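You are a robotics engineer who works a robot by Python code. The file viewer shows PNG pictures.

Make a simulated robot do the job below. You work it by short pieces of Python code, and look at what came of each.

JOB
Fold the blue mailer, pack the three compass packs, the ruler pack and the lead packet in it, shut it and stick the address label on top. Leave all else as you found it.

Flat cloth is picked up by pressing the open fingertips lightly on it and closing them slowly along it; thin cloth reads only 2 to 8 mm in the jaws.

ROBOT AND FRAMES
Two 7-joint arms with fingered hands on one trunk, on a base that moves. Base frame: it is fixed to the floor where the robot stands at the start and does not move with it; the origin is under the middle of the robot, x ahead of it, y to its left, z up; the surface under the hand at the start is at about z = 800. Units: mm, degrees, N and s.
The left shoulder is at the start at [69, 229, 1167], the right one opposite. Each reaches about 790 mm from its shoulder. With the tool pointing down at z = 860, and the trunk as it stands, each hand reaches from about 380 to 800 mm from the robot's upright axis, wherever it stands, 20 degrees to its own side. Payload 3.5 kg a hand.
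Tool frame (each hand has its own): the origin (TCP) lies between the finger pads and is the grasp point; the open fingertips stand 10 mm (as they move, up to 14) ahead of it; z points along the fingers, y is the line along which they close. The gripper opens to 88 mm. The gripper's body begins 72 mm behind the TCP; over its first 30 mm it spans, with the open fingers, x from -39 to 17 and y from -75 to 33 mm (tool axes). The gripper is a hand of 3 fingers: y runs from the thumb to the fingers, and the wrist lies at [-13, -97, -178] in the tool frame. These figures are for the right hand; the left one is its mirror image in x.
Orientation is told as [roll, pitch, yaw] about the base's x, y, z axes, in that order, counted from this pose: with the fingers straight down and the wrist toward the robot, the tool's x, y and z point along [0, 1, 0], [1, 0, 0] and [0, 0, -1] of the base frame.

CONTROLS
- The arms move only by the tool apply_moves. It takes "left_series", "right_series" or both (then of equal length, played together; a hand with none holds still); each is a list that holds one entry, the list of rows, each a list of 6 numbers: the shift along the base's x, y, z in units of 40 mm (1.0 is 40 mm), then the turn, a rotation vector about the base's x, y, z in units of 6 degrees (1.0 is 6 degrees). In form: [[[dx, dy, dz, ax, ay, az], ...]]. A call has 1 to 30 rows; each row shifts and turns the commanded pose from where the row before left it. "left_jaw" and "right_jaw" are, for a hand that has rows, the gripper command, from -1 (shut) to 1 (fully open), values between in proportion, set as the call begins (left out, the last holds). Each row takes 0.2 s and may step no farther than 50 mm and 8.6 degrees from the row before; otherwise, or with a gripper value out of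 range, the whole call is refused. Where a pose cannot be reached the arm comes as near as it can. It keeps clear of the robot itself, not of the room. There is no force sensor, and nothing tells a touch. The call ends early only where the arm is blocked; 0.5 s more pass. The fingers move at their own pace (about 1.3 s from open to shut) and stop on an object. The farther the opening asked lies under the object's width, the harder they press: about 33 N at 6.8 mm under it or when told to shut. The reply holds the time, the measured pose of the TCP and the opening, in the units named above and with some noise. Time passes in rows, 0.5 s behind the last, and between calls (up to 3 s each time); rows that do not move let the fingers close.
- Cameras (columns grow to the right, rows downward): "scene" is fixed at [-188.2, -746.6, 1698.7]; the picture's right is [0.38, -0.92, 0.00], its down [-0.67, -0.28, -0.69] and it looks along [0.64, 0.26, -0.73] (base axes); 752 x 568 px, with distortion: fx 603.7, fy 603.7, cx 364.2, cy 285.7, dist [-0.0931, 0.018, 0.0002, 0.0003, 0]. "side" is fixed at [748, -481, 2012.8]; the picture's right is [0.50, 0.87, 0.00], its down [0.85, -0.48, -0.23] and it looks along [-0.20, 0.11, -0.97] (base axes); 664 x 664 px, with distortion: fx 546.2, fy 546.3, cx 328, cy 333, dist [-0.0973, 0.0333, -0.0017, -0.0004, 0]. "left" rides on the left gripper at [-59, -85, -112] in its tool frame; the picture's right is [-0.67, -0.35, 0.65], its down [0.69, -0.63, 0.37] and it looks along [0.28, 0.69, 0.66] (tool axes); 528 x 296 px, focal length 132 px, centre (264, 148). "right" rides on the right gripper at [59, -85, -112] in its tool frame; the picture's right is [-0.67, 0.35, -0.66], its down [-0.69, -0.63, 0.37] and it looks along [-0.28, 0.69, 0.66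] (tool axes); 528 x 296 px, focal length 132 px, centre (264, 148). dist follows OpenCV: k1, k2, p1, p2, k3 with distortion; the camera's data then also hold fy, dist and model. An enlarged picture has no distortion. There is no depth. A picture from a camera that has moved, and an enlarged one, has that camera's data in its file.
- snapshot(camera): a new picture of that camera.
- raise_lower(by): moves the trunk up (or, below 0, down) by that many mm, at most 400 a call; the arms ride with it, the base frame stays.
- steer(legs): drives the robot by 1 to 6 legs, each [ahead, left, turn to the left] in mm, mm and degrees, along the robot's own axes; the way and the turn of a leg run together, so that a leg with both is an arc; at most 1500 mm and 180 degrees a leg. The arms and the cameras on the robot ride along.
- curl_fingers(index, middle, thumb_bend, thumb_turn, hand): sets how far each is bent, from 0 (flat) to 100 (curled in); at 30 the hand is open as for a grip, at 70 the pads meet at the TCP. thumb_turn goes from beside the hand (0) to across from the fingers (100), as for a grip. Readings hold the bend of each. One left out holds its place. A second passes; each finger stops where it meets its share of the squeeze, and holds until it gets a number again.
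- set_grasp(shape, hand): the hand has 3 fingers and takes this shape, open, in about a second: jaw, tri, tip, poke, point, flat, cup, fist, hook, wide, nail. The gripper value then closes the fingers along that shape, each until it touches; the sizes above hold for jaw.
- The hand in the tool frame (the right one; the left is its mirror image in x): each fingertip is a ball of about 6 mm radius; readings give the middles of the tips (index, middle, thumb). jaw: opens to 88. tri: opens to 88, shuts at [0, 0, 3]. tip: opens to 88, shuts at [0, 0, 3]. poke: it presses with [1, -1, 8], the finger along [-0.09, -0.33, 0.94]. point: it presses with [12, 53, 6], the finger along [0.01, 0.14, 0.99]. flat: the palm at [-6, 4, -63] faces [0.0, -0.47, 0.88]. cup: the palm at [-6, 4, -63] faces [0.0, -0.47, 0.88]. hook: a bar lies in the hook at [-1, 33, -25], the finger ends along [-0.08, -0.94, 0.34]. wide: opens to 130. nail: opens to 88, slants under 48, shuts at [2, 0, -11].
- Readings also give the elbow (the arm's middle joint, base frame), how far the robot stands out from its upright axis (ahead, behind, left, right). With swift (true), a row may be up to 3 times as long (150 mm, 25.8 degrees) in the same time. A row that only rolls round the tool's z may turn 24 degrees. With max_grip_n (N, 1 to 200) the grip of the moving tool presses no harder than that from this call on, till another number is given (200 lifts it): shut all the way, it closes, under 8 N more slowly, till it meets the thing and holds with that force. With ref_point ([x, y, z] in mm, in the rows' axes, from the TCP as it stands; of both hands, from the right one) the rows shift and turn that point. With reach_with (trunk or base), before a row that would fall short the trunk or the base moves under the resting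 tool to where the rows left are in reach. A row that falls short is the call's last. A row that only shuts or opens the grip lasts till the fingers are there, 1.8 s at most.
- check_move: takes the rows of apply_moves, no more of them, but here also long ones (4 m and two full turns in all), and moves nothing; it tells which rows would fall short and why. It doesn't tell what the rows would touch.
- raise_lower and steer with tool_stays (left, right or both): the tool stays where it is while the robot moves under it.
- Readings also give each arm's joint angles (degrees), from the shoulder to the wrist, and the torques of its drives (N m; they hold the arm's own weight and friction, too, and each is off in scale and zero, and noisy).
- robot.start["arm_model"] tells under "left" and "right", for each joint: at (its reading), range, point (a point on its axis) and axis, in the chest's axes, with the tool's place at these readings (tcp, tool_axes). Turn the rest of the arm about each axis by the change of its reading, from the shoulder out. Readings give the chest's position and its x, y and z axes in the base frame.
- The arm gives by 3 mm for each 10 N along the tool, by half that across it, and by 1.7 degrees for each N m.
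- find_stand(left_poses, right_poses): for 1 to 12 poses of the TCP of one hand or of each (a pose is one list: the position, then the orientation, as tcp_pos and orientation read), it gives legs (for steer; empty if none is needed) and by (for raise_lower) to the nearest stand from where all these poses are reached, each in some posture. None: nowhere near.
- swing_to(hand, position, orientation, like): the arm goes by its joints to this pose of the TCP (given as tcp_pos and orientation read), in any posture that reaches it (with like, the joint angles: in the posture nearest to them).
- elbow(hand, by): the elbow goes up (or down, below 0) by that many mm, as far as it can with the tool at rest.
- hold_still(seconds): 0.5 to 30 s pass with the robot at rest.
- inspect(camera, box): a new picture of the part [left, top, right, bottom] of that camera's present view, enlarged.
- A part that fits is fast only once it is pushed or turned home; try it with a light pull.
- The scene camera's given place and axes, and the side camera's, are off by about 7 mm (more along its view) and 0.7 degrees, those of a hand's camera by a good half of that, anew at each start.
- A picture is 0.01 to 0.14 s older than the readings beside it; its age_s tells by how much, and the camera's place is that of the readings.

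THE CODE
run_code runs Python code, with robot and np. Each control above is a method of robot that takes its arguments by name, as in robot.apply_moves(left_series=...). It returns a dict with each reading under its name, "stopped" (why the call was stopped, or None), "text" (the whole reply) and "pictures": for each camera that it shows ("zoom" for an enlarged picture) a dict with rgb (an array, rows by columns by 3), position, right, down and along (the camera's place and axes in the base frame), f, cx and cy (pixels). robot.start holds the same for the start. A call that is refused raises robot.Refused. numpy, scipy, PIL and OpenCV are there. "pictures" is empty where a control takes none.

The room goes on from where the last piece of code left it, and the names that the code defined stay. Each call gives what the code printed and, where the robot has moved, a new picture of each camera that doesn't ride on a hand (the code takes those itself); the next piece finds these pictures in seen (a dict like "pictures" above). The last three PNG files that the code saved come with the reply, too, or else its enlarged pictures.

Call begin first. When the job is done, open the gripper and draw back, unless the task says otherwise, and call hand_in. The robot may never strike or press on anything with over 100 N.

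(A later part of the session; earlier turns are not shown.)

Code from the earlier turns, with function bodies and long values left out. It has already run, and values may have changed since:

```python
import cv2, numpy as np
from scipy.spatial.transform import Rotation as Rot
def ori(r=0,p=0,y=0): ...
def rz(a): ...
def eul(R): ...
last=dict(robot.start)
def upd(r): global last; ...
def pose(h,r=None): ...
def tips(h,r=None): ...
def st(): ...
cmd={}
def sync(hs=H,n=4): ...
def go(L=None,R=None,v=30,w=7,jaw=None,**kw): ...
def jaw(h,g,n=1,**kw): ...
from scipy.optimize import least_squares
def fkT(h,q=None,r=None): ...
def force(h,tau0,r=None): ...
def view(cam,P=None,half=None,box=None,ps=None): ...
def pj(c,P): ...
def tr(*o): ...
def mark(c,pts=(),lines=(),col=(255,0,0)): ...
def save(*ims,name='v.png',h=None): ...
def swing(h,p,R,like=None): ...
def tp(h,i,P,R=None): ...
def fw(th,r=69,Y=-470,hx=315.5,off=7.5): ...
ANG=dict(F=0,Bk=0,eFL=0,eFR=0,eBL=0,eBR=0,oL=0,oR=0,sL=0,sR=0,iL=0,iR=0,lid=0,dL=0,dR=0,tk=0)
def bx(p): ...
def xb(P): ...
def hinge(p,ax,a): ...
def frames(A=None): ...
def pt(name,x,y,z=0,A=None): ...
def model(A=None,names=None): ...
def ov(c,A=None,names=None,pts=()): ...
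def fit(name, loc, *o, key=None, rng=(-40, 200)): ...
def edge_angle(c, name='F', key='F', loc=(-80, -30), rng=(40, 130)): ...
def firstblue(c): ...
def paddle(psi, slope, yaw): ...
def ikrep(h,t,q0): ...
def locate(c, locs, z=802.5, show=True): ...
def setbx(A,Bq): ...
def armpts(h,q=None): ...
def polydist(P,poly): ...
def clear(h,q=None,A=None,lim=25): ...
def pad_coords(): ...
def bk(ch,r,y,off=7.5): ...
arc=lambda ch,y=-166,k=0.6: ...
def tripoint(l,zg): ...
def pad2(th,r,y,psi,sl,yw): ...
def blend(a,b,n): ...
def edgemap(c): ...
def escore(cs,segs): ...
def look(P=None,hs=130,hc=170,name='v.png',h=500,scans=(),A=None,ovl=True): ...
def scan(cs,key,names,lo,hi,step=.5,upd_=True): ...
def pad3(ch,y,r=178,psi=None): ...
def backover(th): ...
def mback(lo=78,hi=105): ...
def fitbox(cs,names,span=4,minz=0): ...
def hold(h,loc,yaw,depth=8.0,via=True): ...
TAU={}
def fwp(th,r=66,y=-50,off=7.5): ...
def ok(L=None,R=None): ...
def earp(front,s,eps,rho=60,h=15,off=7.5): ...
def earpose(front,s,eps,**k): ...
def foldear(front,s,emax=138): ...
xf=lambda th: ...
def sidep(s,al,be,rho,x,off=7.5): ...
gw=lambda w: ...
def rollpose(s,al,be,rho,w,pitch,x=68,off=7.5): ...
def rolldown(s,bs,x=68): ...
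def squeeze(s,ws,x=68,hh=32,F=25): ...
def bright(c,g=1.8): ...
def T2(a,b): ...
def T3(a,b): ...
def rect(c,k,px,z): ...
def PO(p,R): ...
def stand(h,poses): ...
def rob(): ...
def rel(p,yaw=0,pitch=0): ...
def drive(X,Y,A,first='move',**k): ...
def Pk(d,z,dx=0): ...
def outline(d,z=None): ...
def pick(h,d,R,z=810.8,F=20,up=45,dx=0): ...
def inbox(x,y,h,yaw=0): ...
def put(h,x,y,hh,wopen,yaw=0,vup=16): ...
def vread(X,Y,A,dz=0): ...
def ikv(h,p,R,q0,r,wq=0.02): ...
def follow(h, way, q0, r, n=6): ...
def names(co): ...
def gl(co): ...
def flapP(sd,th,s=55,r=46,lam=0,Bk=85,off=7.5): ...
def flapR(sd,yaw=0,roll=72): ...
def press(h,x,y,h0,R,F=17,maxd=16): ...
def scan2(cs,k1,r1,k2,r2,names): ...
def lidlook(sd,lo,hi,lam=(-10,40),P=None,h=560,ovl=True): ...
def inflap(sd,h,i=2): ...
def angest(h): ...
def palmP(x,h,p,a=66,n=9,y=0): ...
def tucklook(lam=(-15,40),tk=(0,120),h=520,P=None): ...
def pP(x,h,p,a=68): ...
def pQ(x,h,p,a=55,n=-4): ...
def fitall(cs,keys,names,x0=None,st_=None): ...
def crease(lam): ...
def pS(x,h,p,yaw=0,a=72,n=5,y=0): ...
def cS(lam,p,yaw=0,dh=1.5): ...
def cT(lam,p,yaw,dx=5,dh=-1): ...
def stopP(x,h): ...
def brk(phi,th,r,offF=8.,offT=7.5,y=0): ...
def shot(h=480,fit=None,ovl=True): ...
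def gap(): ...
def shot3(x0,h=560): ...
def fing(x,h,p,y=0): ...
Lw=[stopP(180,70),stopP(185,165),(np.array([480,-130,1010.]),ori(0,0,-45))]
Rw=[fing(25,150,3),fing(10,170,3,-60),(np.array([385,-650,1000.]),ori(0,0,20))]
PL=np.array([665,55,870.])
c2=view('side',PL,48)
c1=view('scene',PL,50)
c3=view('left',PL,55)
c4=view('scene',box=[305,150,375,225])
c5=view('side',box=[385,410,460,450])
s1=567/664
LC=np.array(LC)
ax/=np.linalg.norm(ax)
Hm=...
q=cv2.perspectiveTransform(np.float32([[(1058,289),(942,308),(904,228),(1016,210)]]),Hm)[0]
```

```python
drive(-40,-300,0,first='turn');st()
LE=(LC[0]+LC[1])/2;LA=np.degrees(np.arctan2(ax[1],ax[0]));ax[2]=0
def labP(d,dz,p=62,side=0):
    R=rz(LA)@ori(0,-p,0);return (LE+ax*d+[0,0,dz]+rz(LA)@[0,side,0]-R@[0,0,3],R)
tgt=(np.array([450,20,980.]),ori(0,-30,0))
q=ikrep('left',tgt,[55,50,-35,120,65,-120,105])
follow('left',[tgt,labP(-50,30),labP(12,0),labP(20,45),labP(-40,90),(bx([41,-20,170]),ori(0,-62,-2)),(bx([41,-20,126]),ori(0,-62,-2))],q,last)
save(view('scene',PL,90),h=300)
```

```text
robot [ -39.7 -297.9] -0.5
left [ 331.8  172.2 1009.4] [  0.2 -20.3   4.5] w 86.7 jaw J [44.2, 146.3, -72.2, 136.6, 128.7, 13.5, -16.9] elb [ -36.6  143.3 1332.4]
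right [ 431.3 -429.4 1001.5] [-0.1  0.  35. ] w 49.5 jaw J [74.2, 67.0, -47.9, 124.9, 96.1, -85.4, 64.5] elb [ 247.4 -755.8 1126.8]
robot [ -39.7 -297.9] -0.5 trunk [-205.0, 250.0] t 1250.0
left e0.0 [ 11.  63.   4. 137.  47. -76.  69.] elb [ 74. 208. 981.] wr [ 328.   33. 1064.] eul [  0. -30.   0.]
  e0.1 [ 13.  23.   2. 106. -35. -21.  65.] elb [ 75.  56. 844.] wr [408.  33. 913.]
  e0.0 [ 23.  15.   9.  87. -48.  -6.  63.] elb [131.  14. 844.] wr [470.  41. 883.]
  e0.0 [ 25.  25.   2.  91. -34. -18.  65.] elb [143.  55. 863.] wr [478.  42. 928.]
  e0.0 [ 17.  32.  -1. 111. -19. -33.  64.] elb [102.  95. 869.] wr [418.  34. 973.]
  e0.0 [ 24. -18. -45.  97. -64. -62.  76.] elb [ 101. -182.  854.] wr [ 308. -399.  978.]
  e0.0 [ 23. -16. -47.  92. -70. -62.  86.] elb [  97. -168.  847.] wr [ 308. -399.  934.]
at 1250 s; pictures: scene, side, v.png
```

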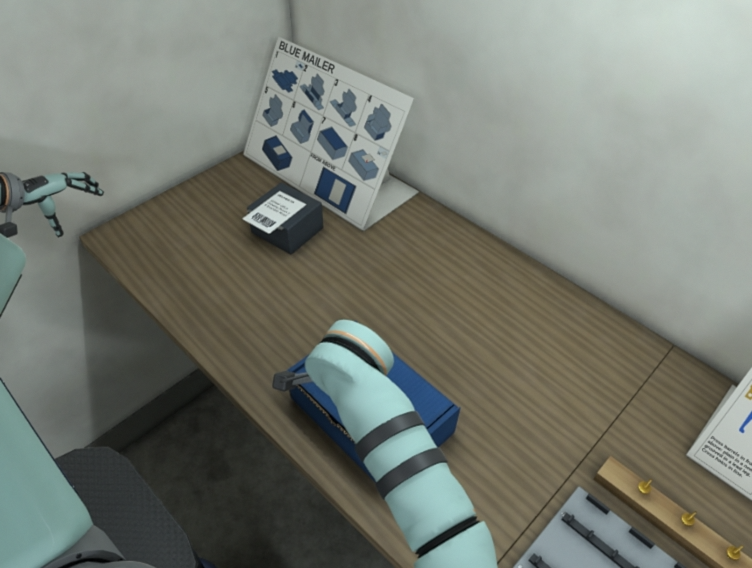

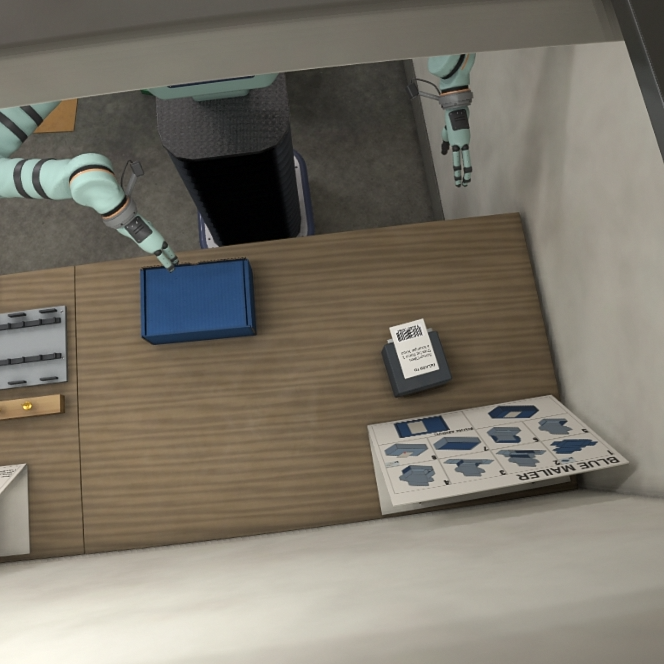

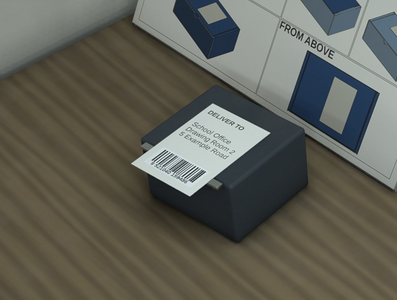

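```python
path=[tgt,labP(-50,30),labP(12,0),labP(20,45),labP(-40,90),(bx([41,-20,170]),ori(0,-62,-2)),(bx([41,-20,126]),ori(0,-62,-2))]
follow('left',[cmd['left']]+path,last['left_joint angles'],last);ok(path[:3])
for q0 in ([50,70,-50,95,20,-70,60],[60,80,-70,95,0,-60,60],[45,60,-40,95,150,50,-100],[40,70,-40,95,-10,-50,60]):
    q=ikrep('left',labP(12,0),q0);clear('left',q,lim=50)
    follow('left',[labP(12,0)]+path[3:],q,last)
save(view('scene',PL,90),h=200)
```

```text
e0.0 [-22. 143.   3. 135. 156.  56. -47.] elb [ 145.  130. 1321.] wr [ 328.   33. 1064.]
  e51.1 [-66. 147.  31. 109. 131.  82. -47.] elb [ 222.  132. 1223.] wr [397.  54. 973.]
  e91.5 [-66. 147.  34. 100. 138.  63. -39.] elb [ 222.  131. 1224.] wr [438.  72. 986.]
  e67.0 [-66. 147.  36.  98. 138.  65. -41.] elb [ 223.  130. 1224.] wr [ 451.   67. 1001.]
  e18.1 [-66. 147.  36. 108. 130.  88. -52.] elb [ 223.  131. 1224.] wr [413.  43. 994.]
  e212.8 [-66. 147.  73. 134. 157.  56. -72.] elb [ 226.  119. 1238.] wr [ 322. -166. 1101.]
  e230.2 [-66. 147.  69. 134. 154.  54. -69.] elb [ 226.  120. 1236.] wr [ 322. -157. 1081.]
left hand would fall short: row 9, 10, 11, 12 (row 9: joint 1, 2 at its end (1 is at the shoulder); short by 20.0 mm and 5.0 degrees; another posture of the arm reaches the last pose; with reach_with the robot looks for a place from which the rows are in reach
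left e0.0 [ 39.  58. -50.  88. -42. -58. 139.] elb [181. 163. 977.] wr [470.  41. 883.] eul [ -0. -62.   8.]
left clear [(26, 'wrist', 'table'), (33, 'cam', 'table'), (47, 'flange', 'table')]
  e0.0 [ 41.  62. -49.  92. -34. -57. 133.] elb [ 185.  174. 1000.] wr [478.  42. 928.]
  e0.0 [ 35.  71. -44. 112. -23. -66. 128.] elb [ 149.  206. 1029.] wr [418.  34. 973.]
  e0.0 [  53.    1.  -65.   98.  -25. -103.  105.] elb [ 236. -118.  903.] wr [ 308. -399.  978.]
  e0.0 [  50.    1.  -68.   93.  -29. -102.  111.] elb [ 225. -113.  893.] wr [ 308. -399.  934.]
left e0.0 [ 42.  60. -56.  88. -39. -62. 143.] elb [189. 166. 990.] wr [470.  41. 883.] eul [ -0. -62.   8.]
left clear [(26, 'wrist', 'table'), (33, 'cam', 'table'), (47, 'flange', 'table')]
  e0.0 [ 45.  64. -55.  93. -32. -60. 137.] elb [ 192.  176. 1014.] wr [478.  42. 928.]
  e0.0 [ 39.  74. -50. 112. -22. -69. 132.] elb [ 156.  208. 1045.] wr [418.  34. 973.]
  e0.0 [  55.    2.  -67.   98.  -21. -107.  108.] elb [ 246. -115.  912.] wr [ 308. -399.  978.]
  e0.0 [  53.    2.  -70.   93.  -25. -105.  114.] elb [ 236. -111.  901.] wr [ 308. -399.  934.]
left e0.0 [ 35.  55. -44.  87. 106.  54. -74.] elb [172. 158. 961.] wr [470.  41. 883.] eul [ -0. -62.   8.]
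left clear [(26, 'wrist', 'table'), (33, 'cam', 'table'), (47, 'flange', 'table'), (48, 'fore', 'table')]
  e0.0 [ 38.  59. -42.  92. 115.  53. -80.] elb [178. 169. 983.] wr [478.  42. 928.]
  e0.0 [ 32.  69. -39. 112. 122.  63. -90.] elb [ 143.  203. 1016.] wr [418.  34. 973.]
  e0.0 [  47.   -2.  -61.   98.   89.   96. -140.] elb [ 213. -124.  887.] wr [ 308. -399.  978.]
  e0.0 [  46.   -0.  -65.   93.   87.   96. -132.] elb [ 207. -117.  880.] wr [ 308. -399.  934.]
left e0.0 [ 30.  49. -33.  87. -51. -46. 127.] elb [157. 144. 933.] wr [470.  41. 883.] eul [ -0. -62.   8.]
left clear [(26, 'wrist', 'table'), (33, 'cam', 'table'), (42, 'fore', 'table'), (47, 'flange', 'table')]
  e0.0 [ 32.  53. -32.  92. -40. -46. 119.] elb [165. 156. 953.] wr [478.  42. 928.]
  e0.0 [ 24.  61. -27. 111. -27. -55. 112.] elb [127. 189. 974.] wr [418.  34. 973.]
  e0.0 [ 44.  -4. -58.  98. -37. -92.  95.] elb [ 199. -130.  878.] wr [ 308. -399.  978.]
  e0.0 [ 42.  -2. -61.  92. -41. -90. 102.] elb [ 190. -122.  870.] wr [ 308. -399.  934.]
at 1250 s; pictures: scene, side, v.png
```

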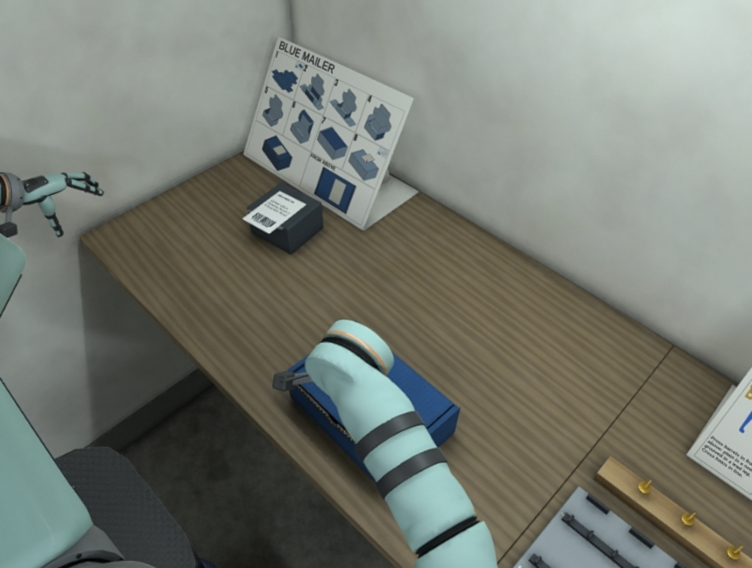

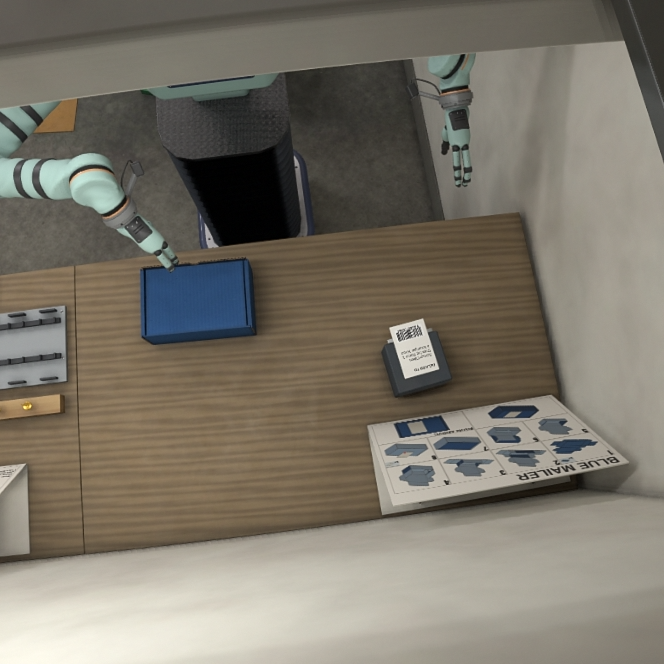

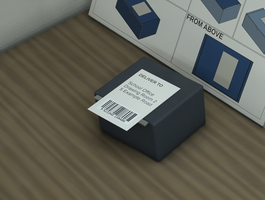

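```python
Lw=[(np.array([420,20,1070.]),ori(0,-20,0))];Rw=[(np.array([430,-640,1000.]),ori(0,0,50))]
if ok(Lw,Rw):
    go(Lw,Rw,v=28);st()
    t2=(np.array([460,10,1050.]),ori(0,-30,0));q=ikrep('left',t2,[45,80,-45,128,40,-85,115])
    swing('left',*t2,like=q);sync();st()
    jaw('left',gw(32),n=3,max_grip_n=200);print(last['left_fingertips'])
    follow('left',[cmd['left']]+path[1:3],last['left_joint angles'],last);ok(path[1:3])
save(view('scene',PL,90),h=200)
```

```text
left hand would fall short: row 3, 4, 5 (row 3: joint 2, 5 at its end (1 is at the shoulder); short by 37.0 mm and 1.0 degrees; another posture of the arm reaches the last pose; with reach_with the robot looks for a place from which the rows are in reach)
at 1250 s; pictures: scene, side, v.png
```

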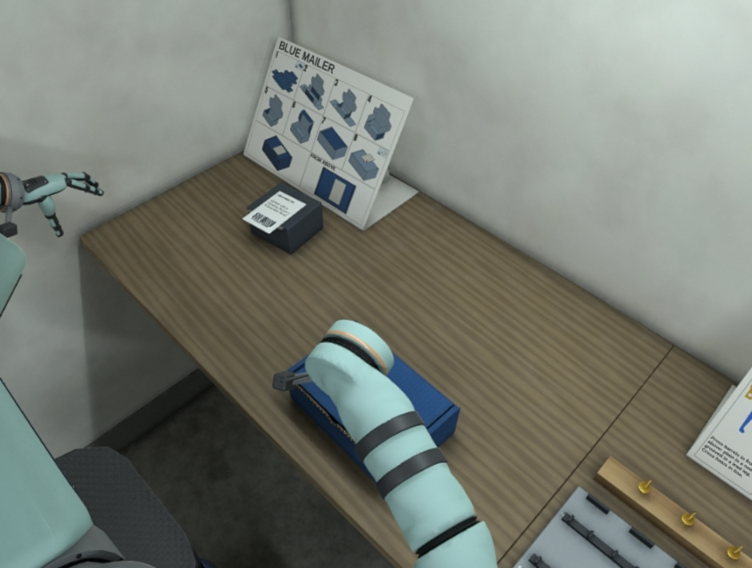

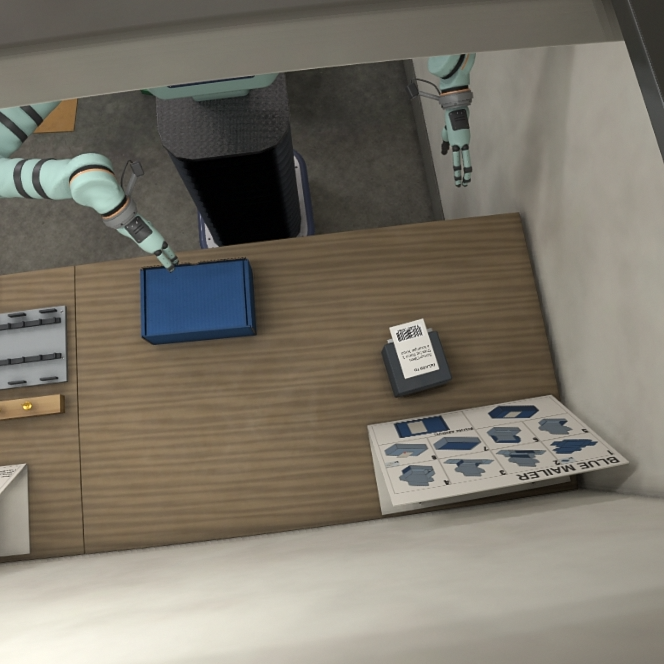

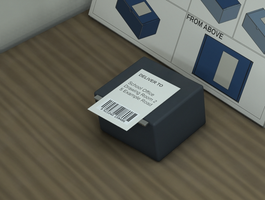

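```python
t2=(np.array([460,10,1050.]),ori(0,-30,0));q=ikrep('left',t2,[45,80,-45,128,40,-85,115])
qa=np.array(last['left_joint angles'])
for t in np.linspace(0,1,9):
    p,R,pts,_=fkT('left',qa+(q-qa)*t);print(p.round(),'elb',pts[3].round(),'wr',(p+R@[13,-97,-178]).round(),'cam',(p+R@[-62,-88,-116]).round())
save(view('scene',PL,90),h=200)
```

```text
left e0.0 [ 50. 105. -38. 138.  48. -60. 101.] elb [  92.  228. 1202.] wr [ 338.   23. 1134.] eul [  0. -30.   0.]
[ 328.  173. 1011.] elb [ -39.  145. 1334.] wr [ 175.  174. 1145.] cam [ 210.  101. 1089.]
[335. 124. 993.] elb [ -25.  162. 1320.] wr [ 197.  158. 1139.] cam [ 217.   77. 1087.]
[337.  88. 979.] elb [ -10.  178. 1305.] wr [ 218.  141. 1135.] cam [ 224.   57. 1085.]
[340.  64. 969.] elb [   6.  192. 1290.] wr [ 236.  122. 1133.] cam [ 233.   38. 1082.]
[350.  49. 964.] elb [  22.  204. 1273.] wr [ 251.  102. 1133.] cam [ 245.   21. 1079.]
[369.  39. 967.] elb [  39.  213. 1256.] wr [ 264.   81. 1136.] cam [ 261.    3. 1077.]
[397.  31. 981.] elb [  57.  220. 1238.] wr [ 274.   61. 1141.] cam [ 281.  -15. 1079.]
[ 429.   21. 1008.] elb [  74.  225. 1221.] wr [ 282.   41. 1147.] cam [ 303.  -33. 1088.]
[ 460.   10. 1050.] elb [  92.  228. 1202.] wr [ 287.   23. 1156.] cam [ 326.  -52. 1106.]
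at 1250 s; pictures: v.png
```

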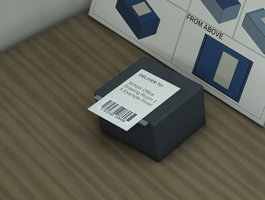

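```python
go(None,Rw,v=28)
t2=(np.array([490,25,1000.]),ori(0,-42,4));q=ikrep('left',t2,[40,80,-42,125,10,-65,118])
mn=[fkT('left',qa+(q-qa)*t)[0] for t in np.linspace(0,1,11)];print(np.min(mn,0),np.max(mn,0))
if np.min(mn,0)[2]>900 and np.max(mn,0)[1]<250:
    swing('left',*t2,like=q);sync();st()
    jaw('left',gw(32),n=3,max_grip_n=200);print(last['left_fingertips'])
    way=[labP(-70,50),labP(-35,3)]
    q=follow('left',[cmd['left']]+way+[labP(12,0)],last['left_joint angles'],last)
    if ok(way+[labP(12,0)]):
        go(way,v=18,w=5);st();clear('left',lim=45)
c2=view('side',LE,55);c1=view('scene',LE,55);c3=view('left',box=[190,100,350,230])
save(mark(c2,LC),mark(c1,LC),mark(c3,LC),h=480)
```

```text
left e0.0 [ 37.  93. -41. 134.  15. -67. 117.] elb [ 113.  232. 1138.] wr [ 352.   28. 1057.] eul [  0. -42.   4.]
[326.   25.  908.7] [ 490.   172.  1012.7]
left [490.2  25.1 999.9] [  0.1 -42.    4. ] w 86.7 jaw J [34.2, 92.7, -37.7, 134.3, 15.4, -66.6, 116.4] elb [ 110.6  232.8 1135.6]
right [ 429.8 -637.9  998.6] [ 0.  -0.2 49.9] w 49.5 jaw J [43.1, 95.1, -27.5, 108.2, 132.1, -67.8, -7.9] elb [ 106.8 -829.5 1161.5]
robot [ -39.7 -297.9] -0.5 trunk [-205.0, 250.0] t 1258.1
[[-5.3, 22.8, 2.5], [8.9, 22.8, 4.5], [-0.5, -23.2, 2.5]]
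  e0.0 [ 28.  69. -45. 113. -30. -69. 132.] elb [ 129.  204. 1011.] wr [389.  30. 933.]
  e0.0 [ 32.  62. -49.  99. -39. -64. 138.] elb [151. 181. 983.] wr [423.  35. 886.]
  e0.0 [ 39.  58. -51.  87. -42. -58. 140.] elb [182. 162. 980.] wr [470.  41. 883.]
left [573.4  41.6 880.7] [  0.2 -61.9   7.3] w 31.8 jaw J [30.8, 61.7, -47.1, 99.6, -39.7, -63.2, 136.8] elb [148.1 178.9 979.2]
right [ 429.6 -637.9  998.9] [ 0.  -0.2 49.9] w 49.5 jaw J [43.2, 95.6, -27.2, 108.4, 132.5, -67.9, -7.9] elb [ 106.8 -829.5 1161.5]
robot [ -39.7 -297.9] -0.5 trunk [-205.0, 250.0] t 1262.2
left clear [(31, 'wrist', 'table'), (38, 'cam', 'table')]
at 1262 s; pictures: scene, side, v.png
```

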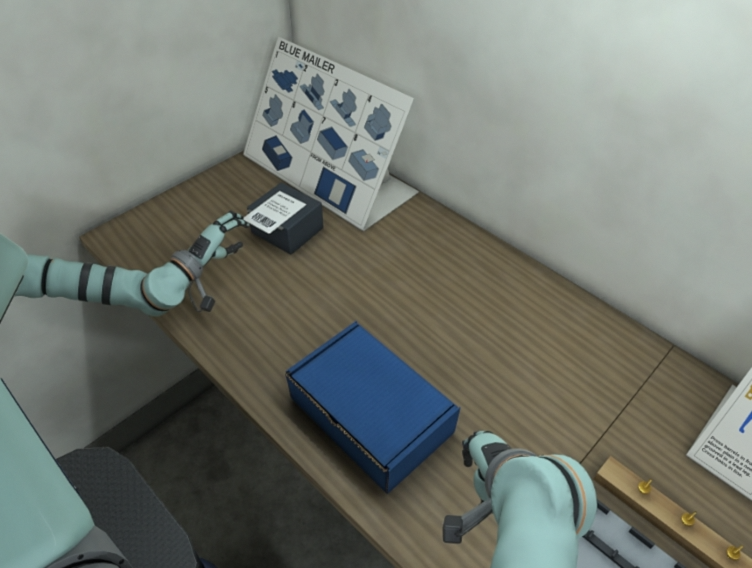

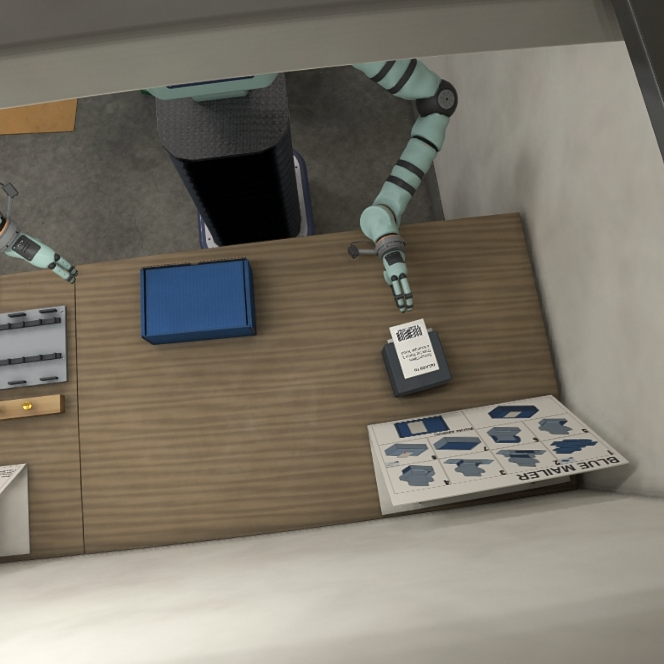

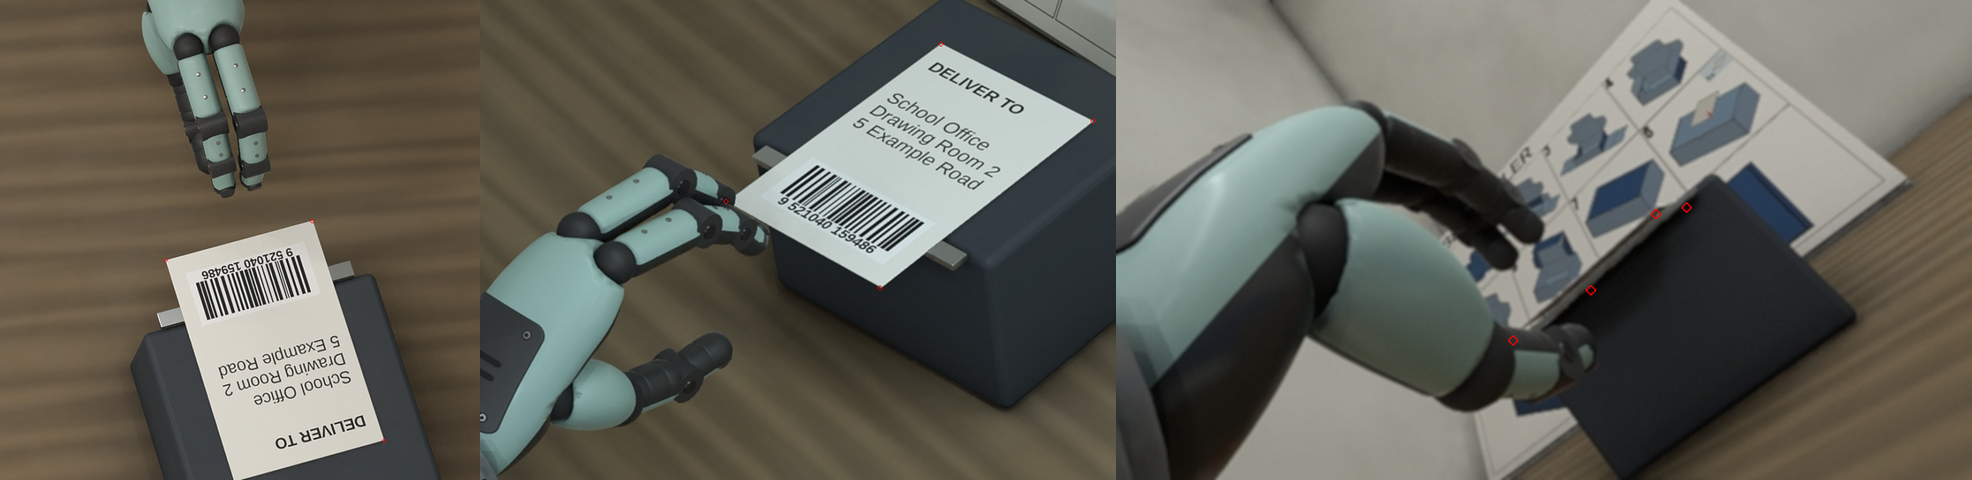

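```python
go([labP(-10,0)],v=8);e=cmd['left'][0]-pose('left')[0];print(e)
jaw('left',gw(16),n=2)
go([labP(11,0)],v=5);print([((t-LE)@ax).round(1) for t in tips('left')],tips('left')[:,2],last['left_grip_width']);clear('left',lim=45)
c2=view('side',LE,40);c1=view('scene',LE,40);c3=view('left',box=[215,120,335,210])
save(c2,c1,mark(c3,LC),h=480)
```

```text
[1.8 0.9 3.8]
[np.float64(19.4), np.float64(17.9), np.float64(5.6)] [883.3 884.4 859.1] 15.5
left clear [(24, 'wrist', 'table'), (30, 'cam', 'table'), (44, 'flange', 'table')]
at 1266 s; pictures: scene, side, v.png
```

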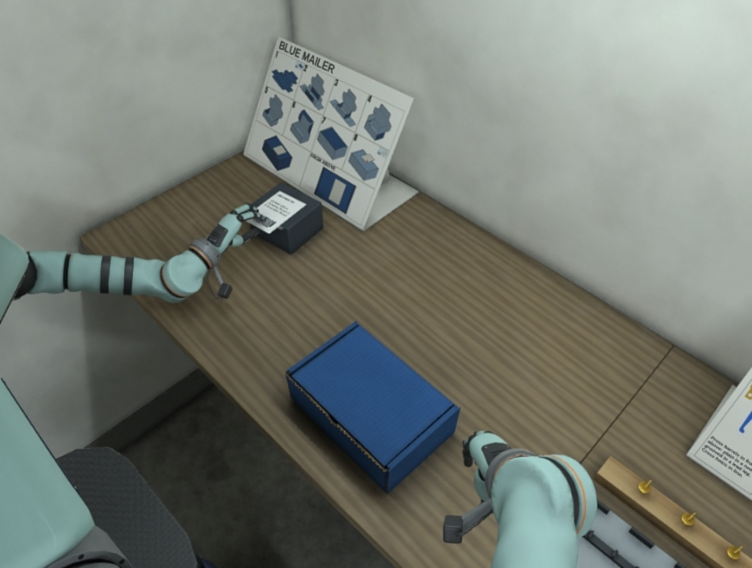

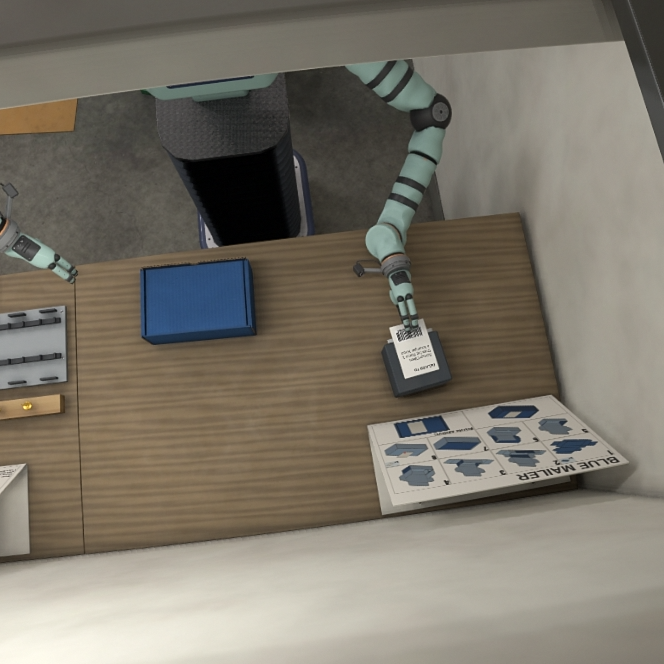

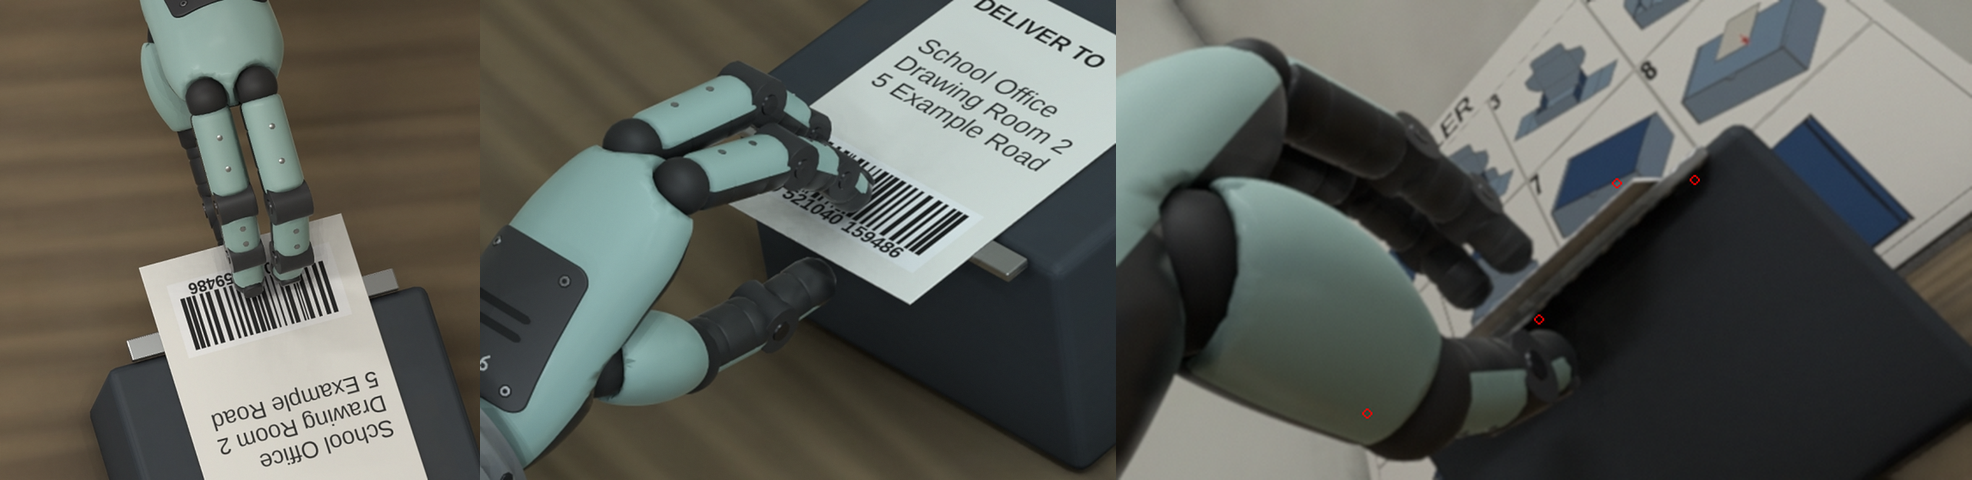

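```python
go([labP(14,3.3)],v=2);print([((t-LE)@ax).round(1) for t in tips('left')],tips('left')[:,2])
jaw('left',-1,n=5,max_grip_n=12);print([((t-LE)@ax).round(1) for t in tips('left')],tips('left')[:,2],last['left_grip_width'],last['left_fingertips'])
c2=view('side',LE+[40,0,0],48);c1=view('scene',LE+[40,0,0],50);c3=view('left',box=[215,110,345,210])
save(mark(c2,LC),mark(c1,LC),c3,h=480)
```

```text
[np.float64(22.1), np.float64(20.5), np.float64(8.3)] [888.4 889.5 864.2]
[np.float64(18.0), np.float64(16.4), np.float64(11.0)] [879.9 882.4 872.2] 0.1 [[-4.4, 3.8, 4.6], [8.8, 5.2, 2.0], [-0.6, -6.3, 2.0]]
at 1268 s; pictures: scene, side, v.png
```

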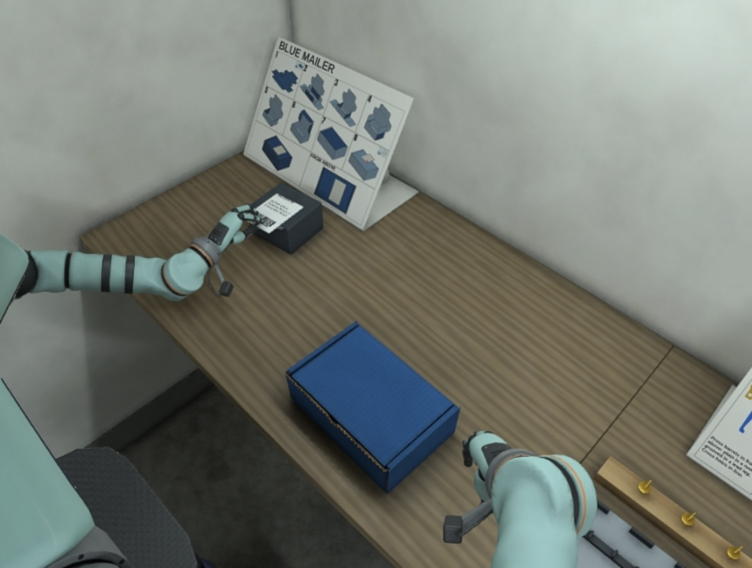

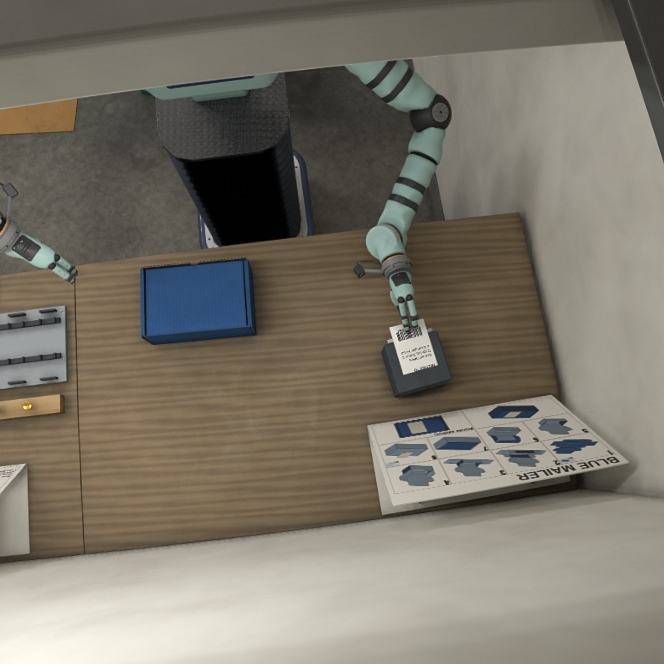

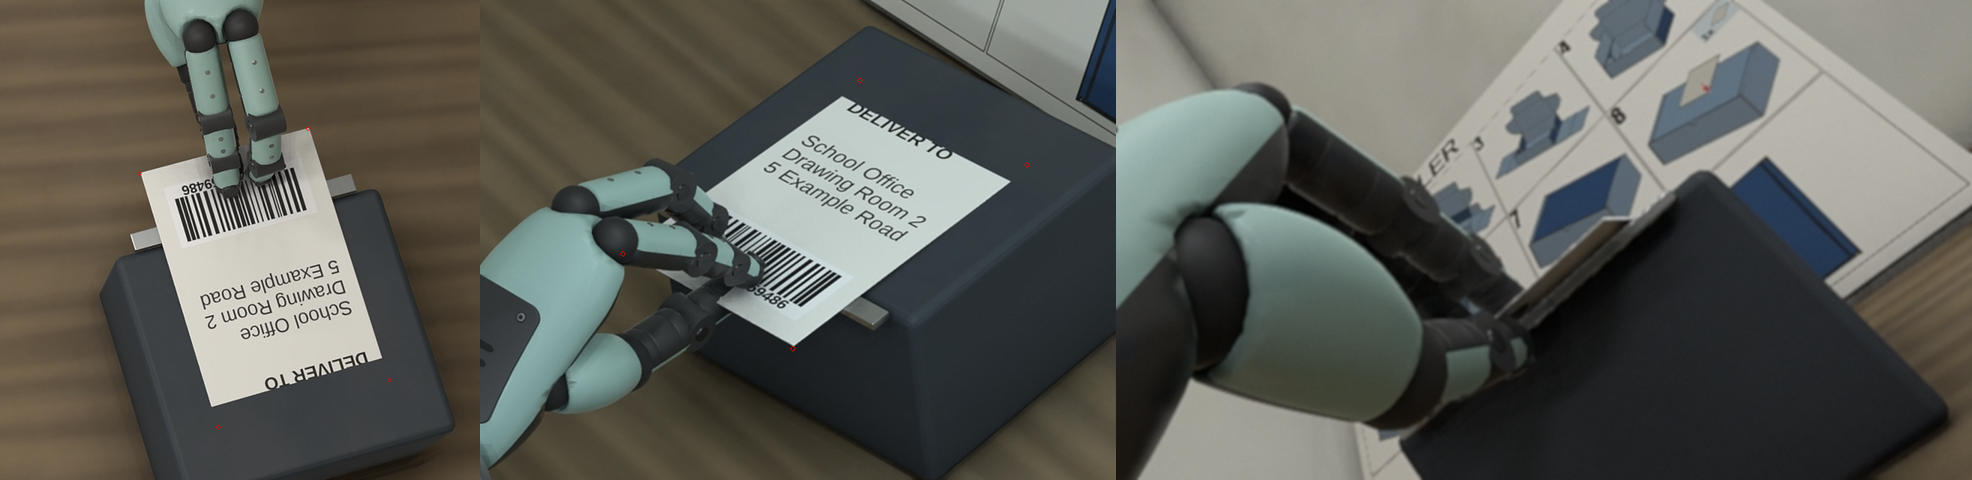

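```python
go([labP(15,20)],v=3)
c1=view('scene',LE+[40,0,15],55);c3=view('left',box=[215,110,345,210]);a_=(c1,c3)
go([labP(20,42),labP(22,68)],v=4)
c2=view('side',LE+[40,0,30],55);c1=view('scene',LE+[40,0,35],60);c3=view('left',box=[205,100,355,220])
save(*a_,h=420,name='a.png');save(mark(c2,LC),mark(c1,LC),c3,h=480);print(last['left_grip_width'],last['left_fingertips'])
```

```text
0.1 [[-7.0, 2.1, 2.7], [8.5, 3.9, 1.7], [-1.2, -4.7, 2.0]]
at 1273 s; pictures: scene, side, a.png, v.png
```

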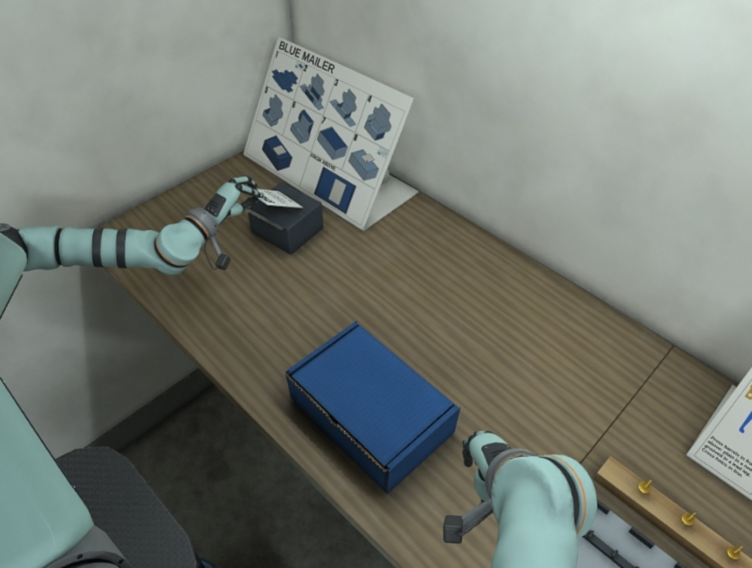

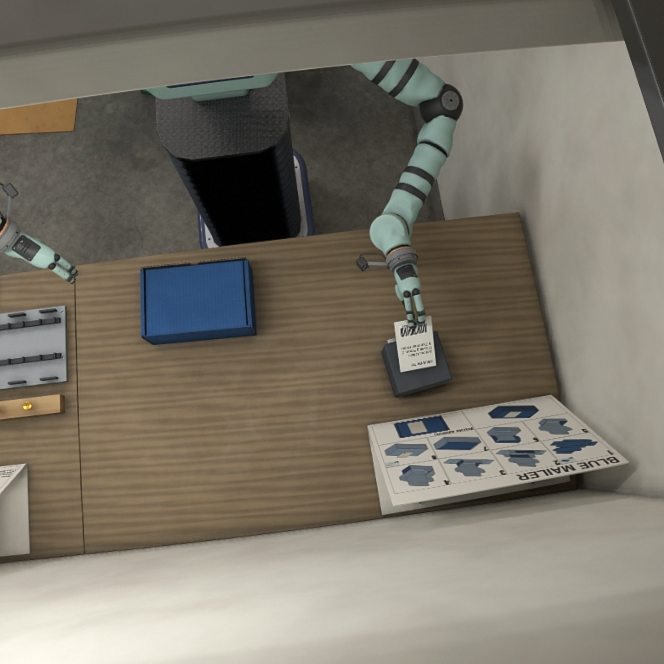

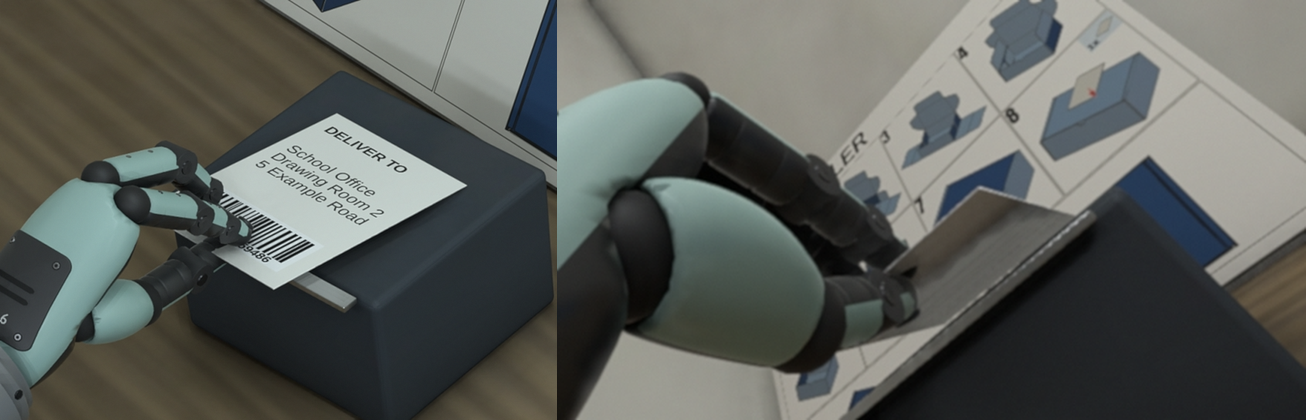

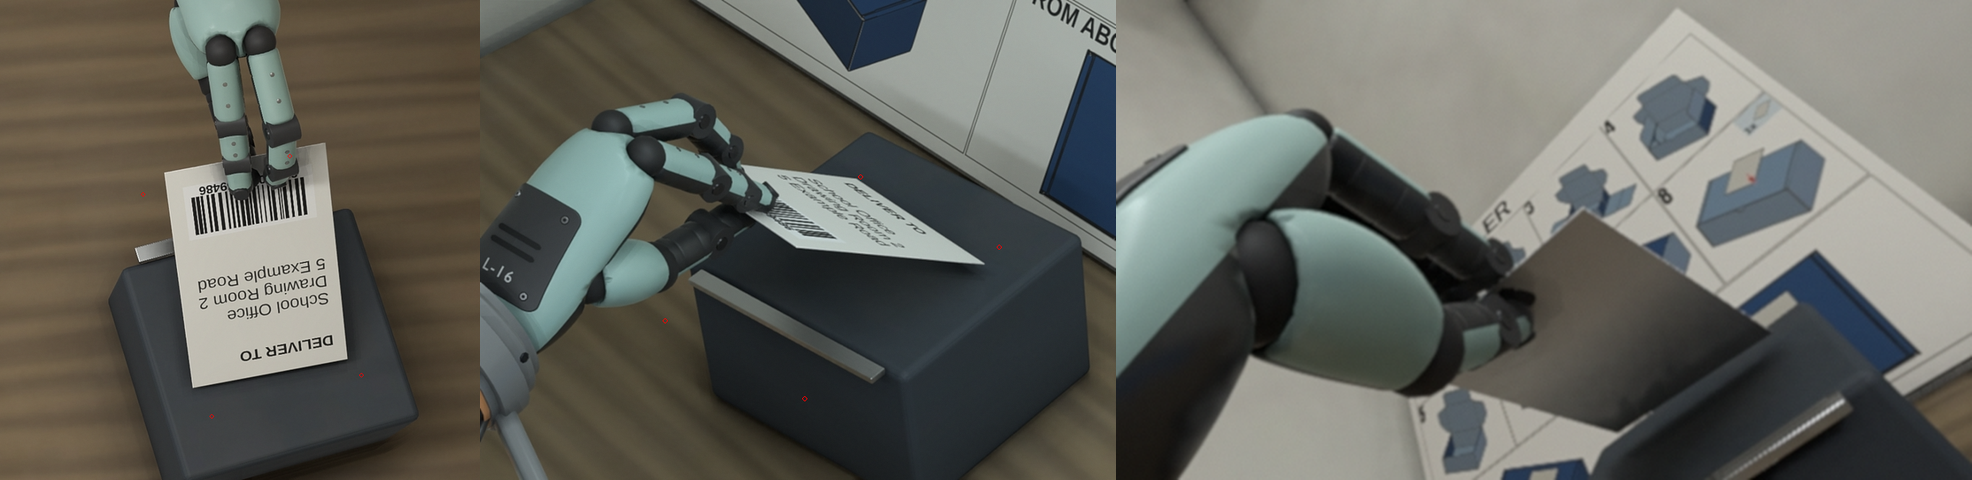

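```python
go([labP(22,95)],v=4)
P=pose('left')[0]+[35,0,-25]
c2=view('side',P,45);c1=view('scene',P,50);c3=view('left',box=[205,110,355,230])
save(c2,c1,h=664,name='a.png');save(c3,h=450);print(last['left_grip_width'],last['left_fingertips'],pose('left')[0],eul(pose('left')[1]))
```

```text
0.1 [[-6.5, 2.5, 3.2], [7.8, 3.1, 2.3], [-1.2, -4.7, 2.0]] [628.8  50.2 969.5] [  0.1 -61.8   7.3]
at 1275 s; pictures: scene, side, a.png, v.png
```

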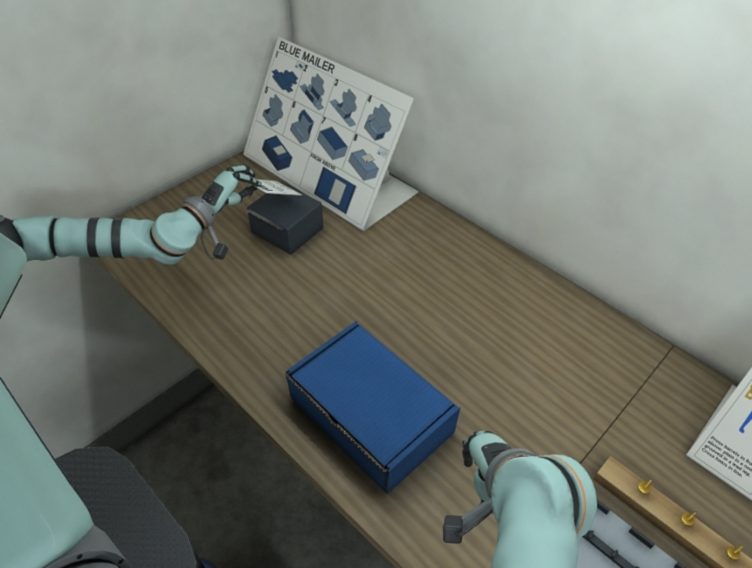

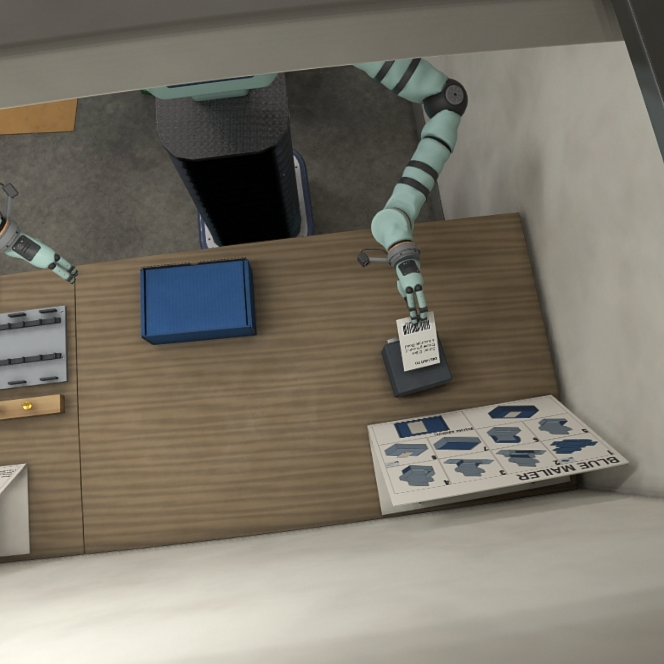

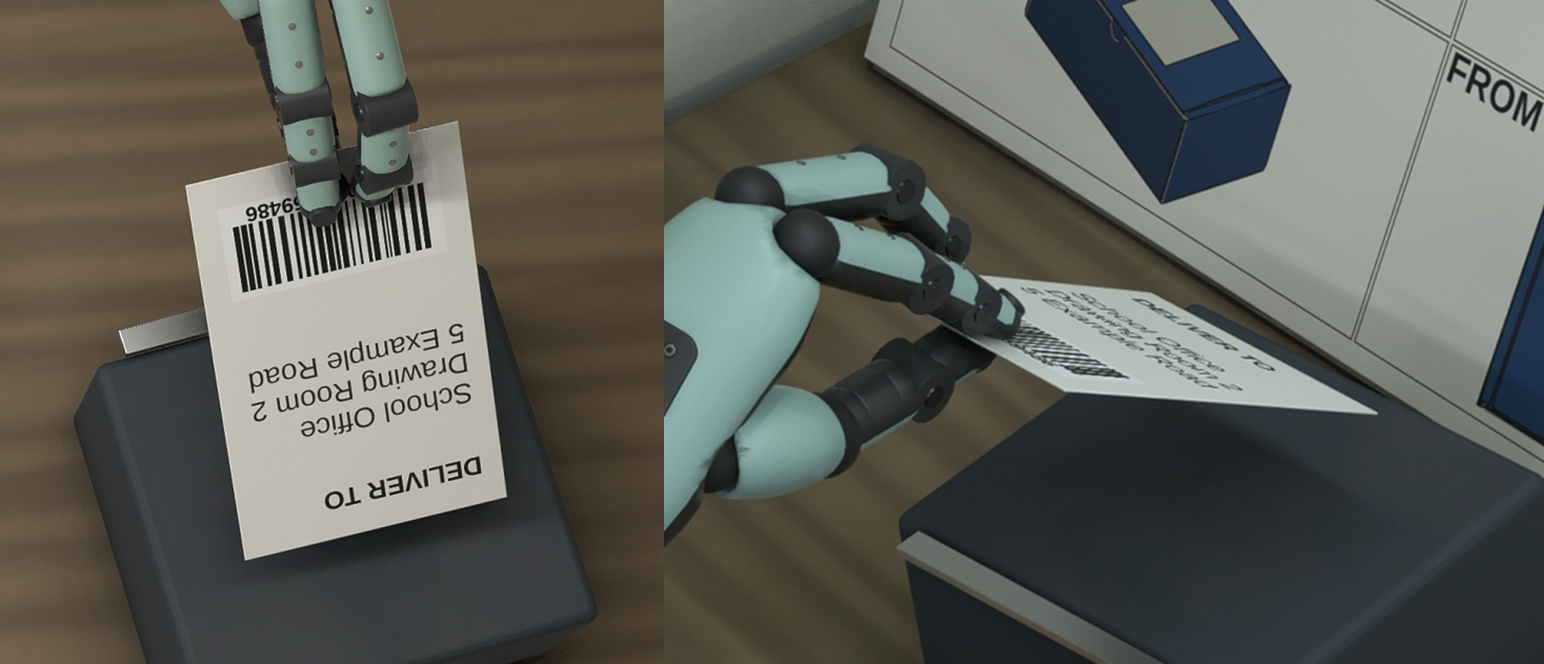

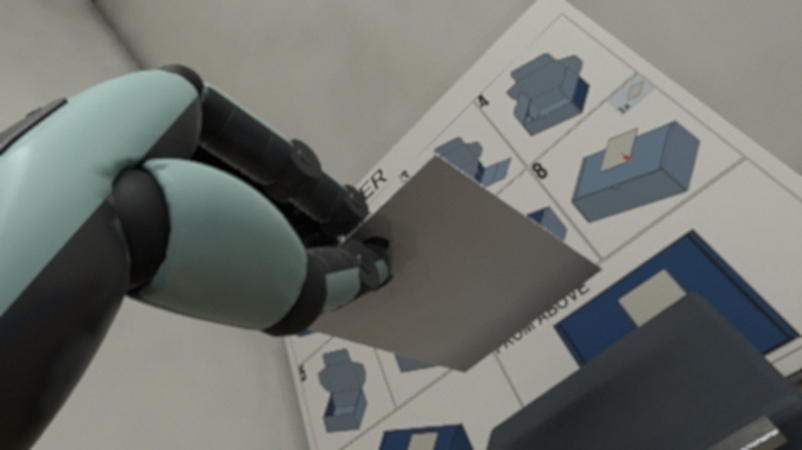

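```python
LM=np.array([[0,-38.25,0],[0,38.25,0],[115,38.25,0],[115,-38.25,0.]])
def fitlab(obs_,x0):
    def f(x):
        Q=LM@Rot.from_euler('xyz',x[3:],degrees=True).as_matrix().T+x[:3]
        return np.concatenate([(np.ravel(pj(c,Q[i]))[:2]-[u,v])*w for c,i,u,v,w in obs_])
    s=least_squares(f,x0);x=s.x;print('label',x.round(1),'res',np.abs(s.fun).max().round(1))
    return x[:3],Rot.from_euler('xyz',x[3:],degrees=True).as_matrix()
s1=567/664
o_=[(c2,0,186,185,1),(c2,1,458,121,1),(c2,2,507,497,1),(c2,3,245,560,1),(c1,0,(1063-664)*s1,392*s1,1),(c1,2,(1148-664)*s1,292*s1,1),(c1,3,(1378-664)*s1,414*s1,1)]
pl,Rl_=fitlab(o_,[620,50,978,0,38,7])
p,R=pose('left');LT=(R.T@(pl-p),R.T@Rl_);print(LT[0],LT[1].round(2),'corners',(LM@Rl_.T+pl).round())
print('tips in label',[(Rl_.T@(t-pl)).round(1) for t in tips('left')])
save(mark(c3,LM@Rl_.T+pl),h=300)
```

```text
label [618.9  49.5 973.7  -0.2  34.6   5.9] res 1.3
[  0.7  -1.  -10.7] [[-0.   1.  -0. ]
 [-0.1  0.   1. ]
 [ 1.   0.   0.1]] corners [[623.  11. 974.]
 [615.  88. 974.]
 [709.  97. 908.]
 [717.  21. 909.]]
tips in label [array([13.6, -6.8,  5.1]), array([12.3,  7.5,  5.4]), array([13.1, -1.6, -2.3])]
at 1275 s; pictures: v.png
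```

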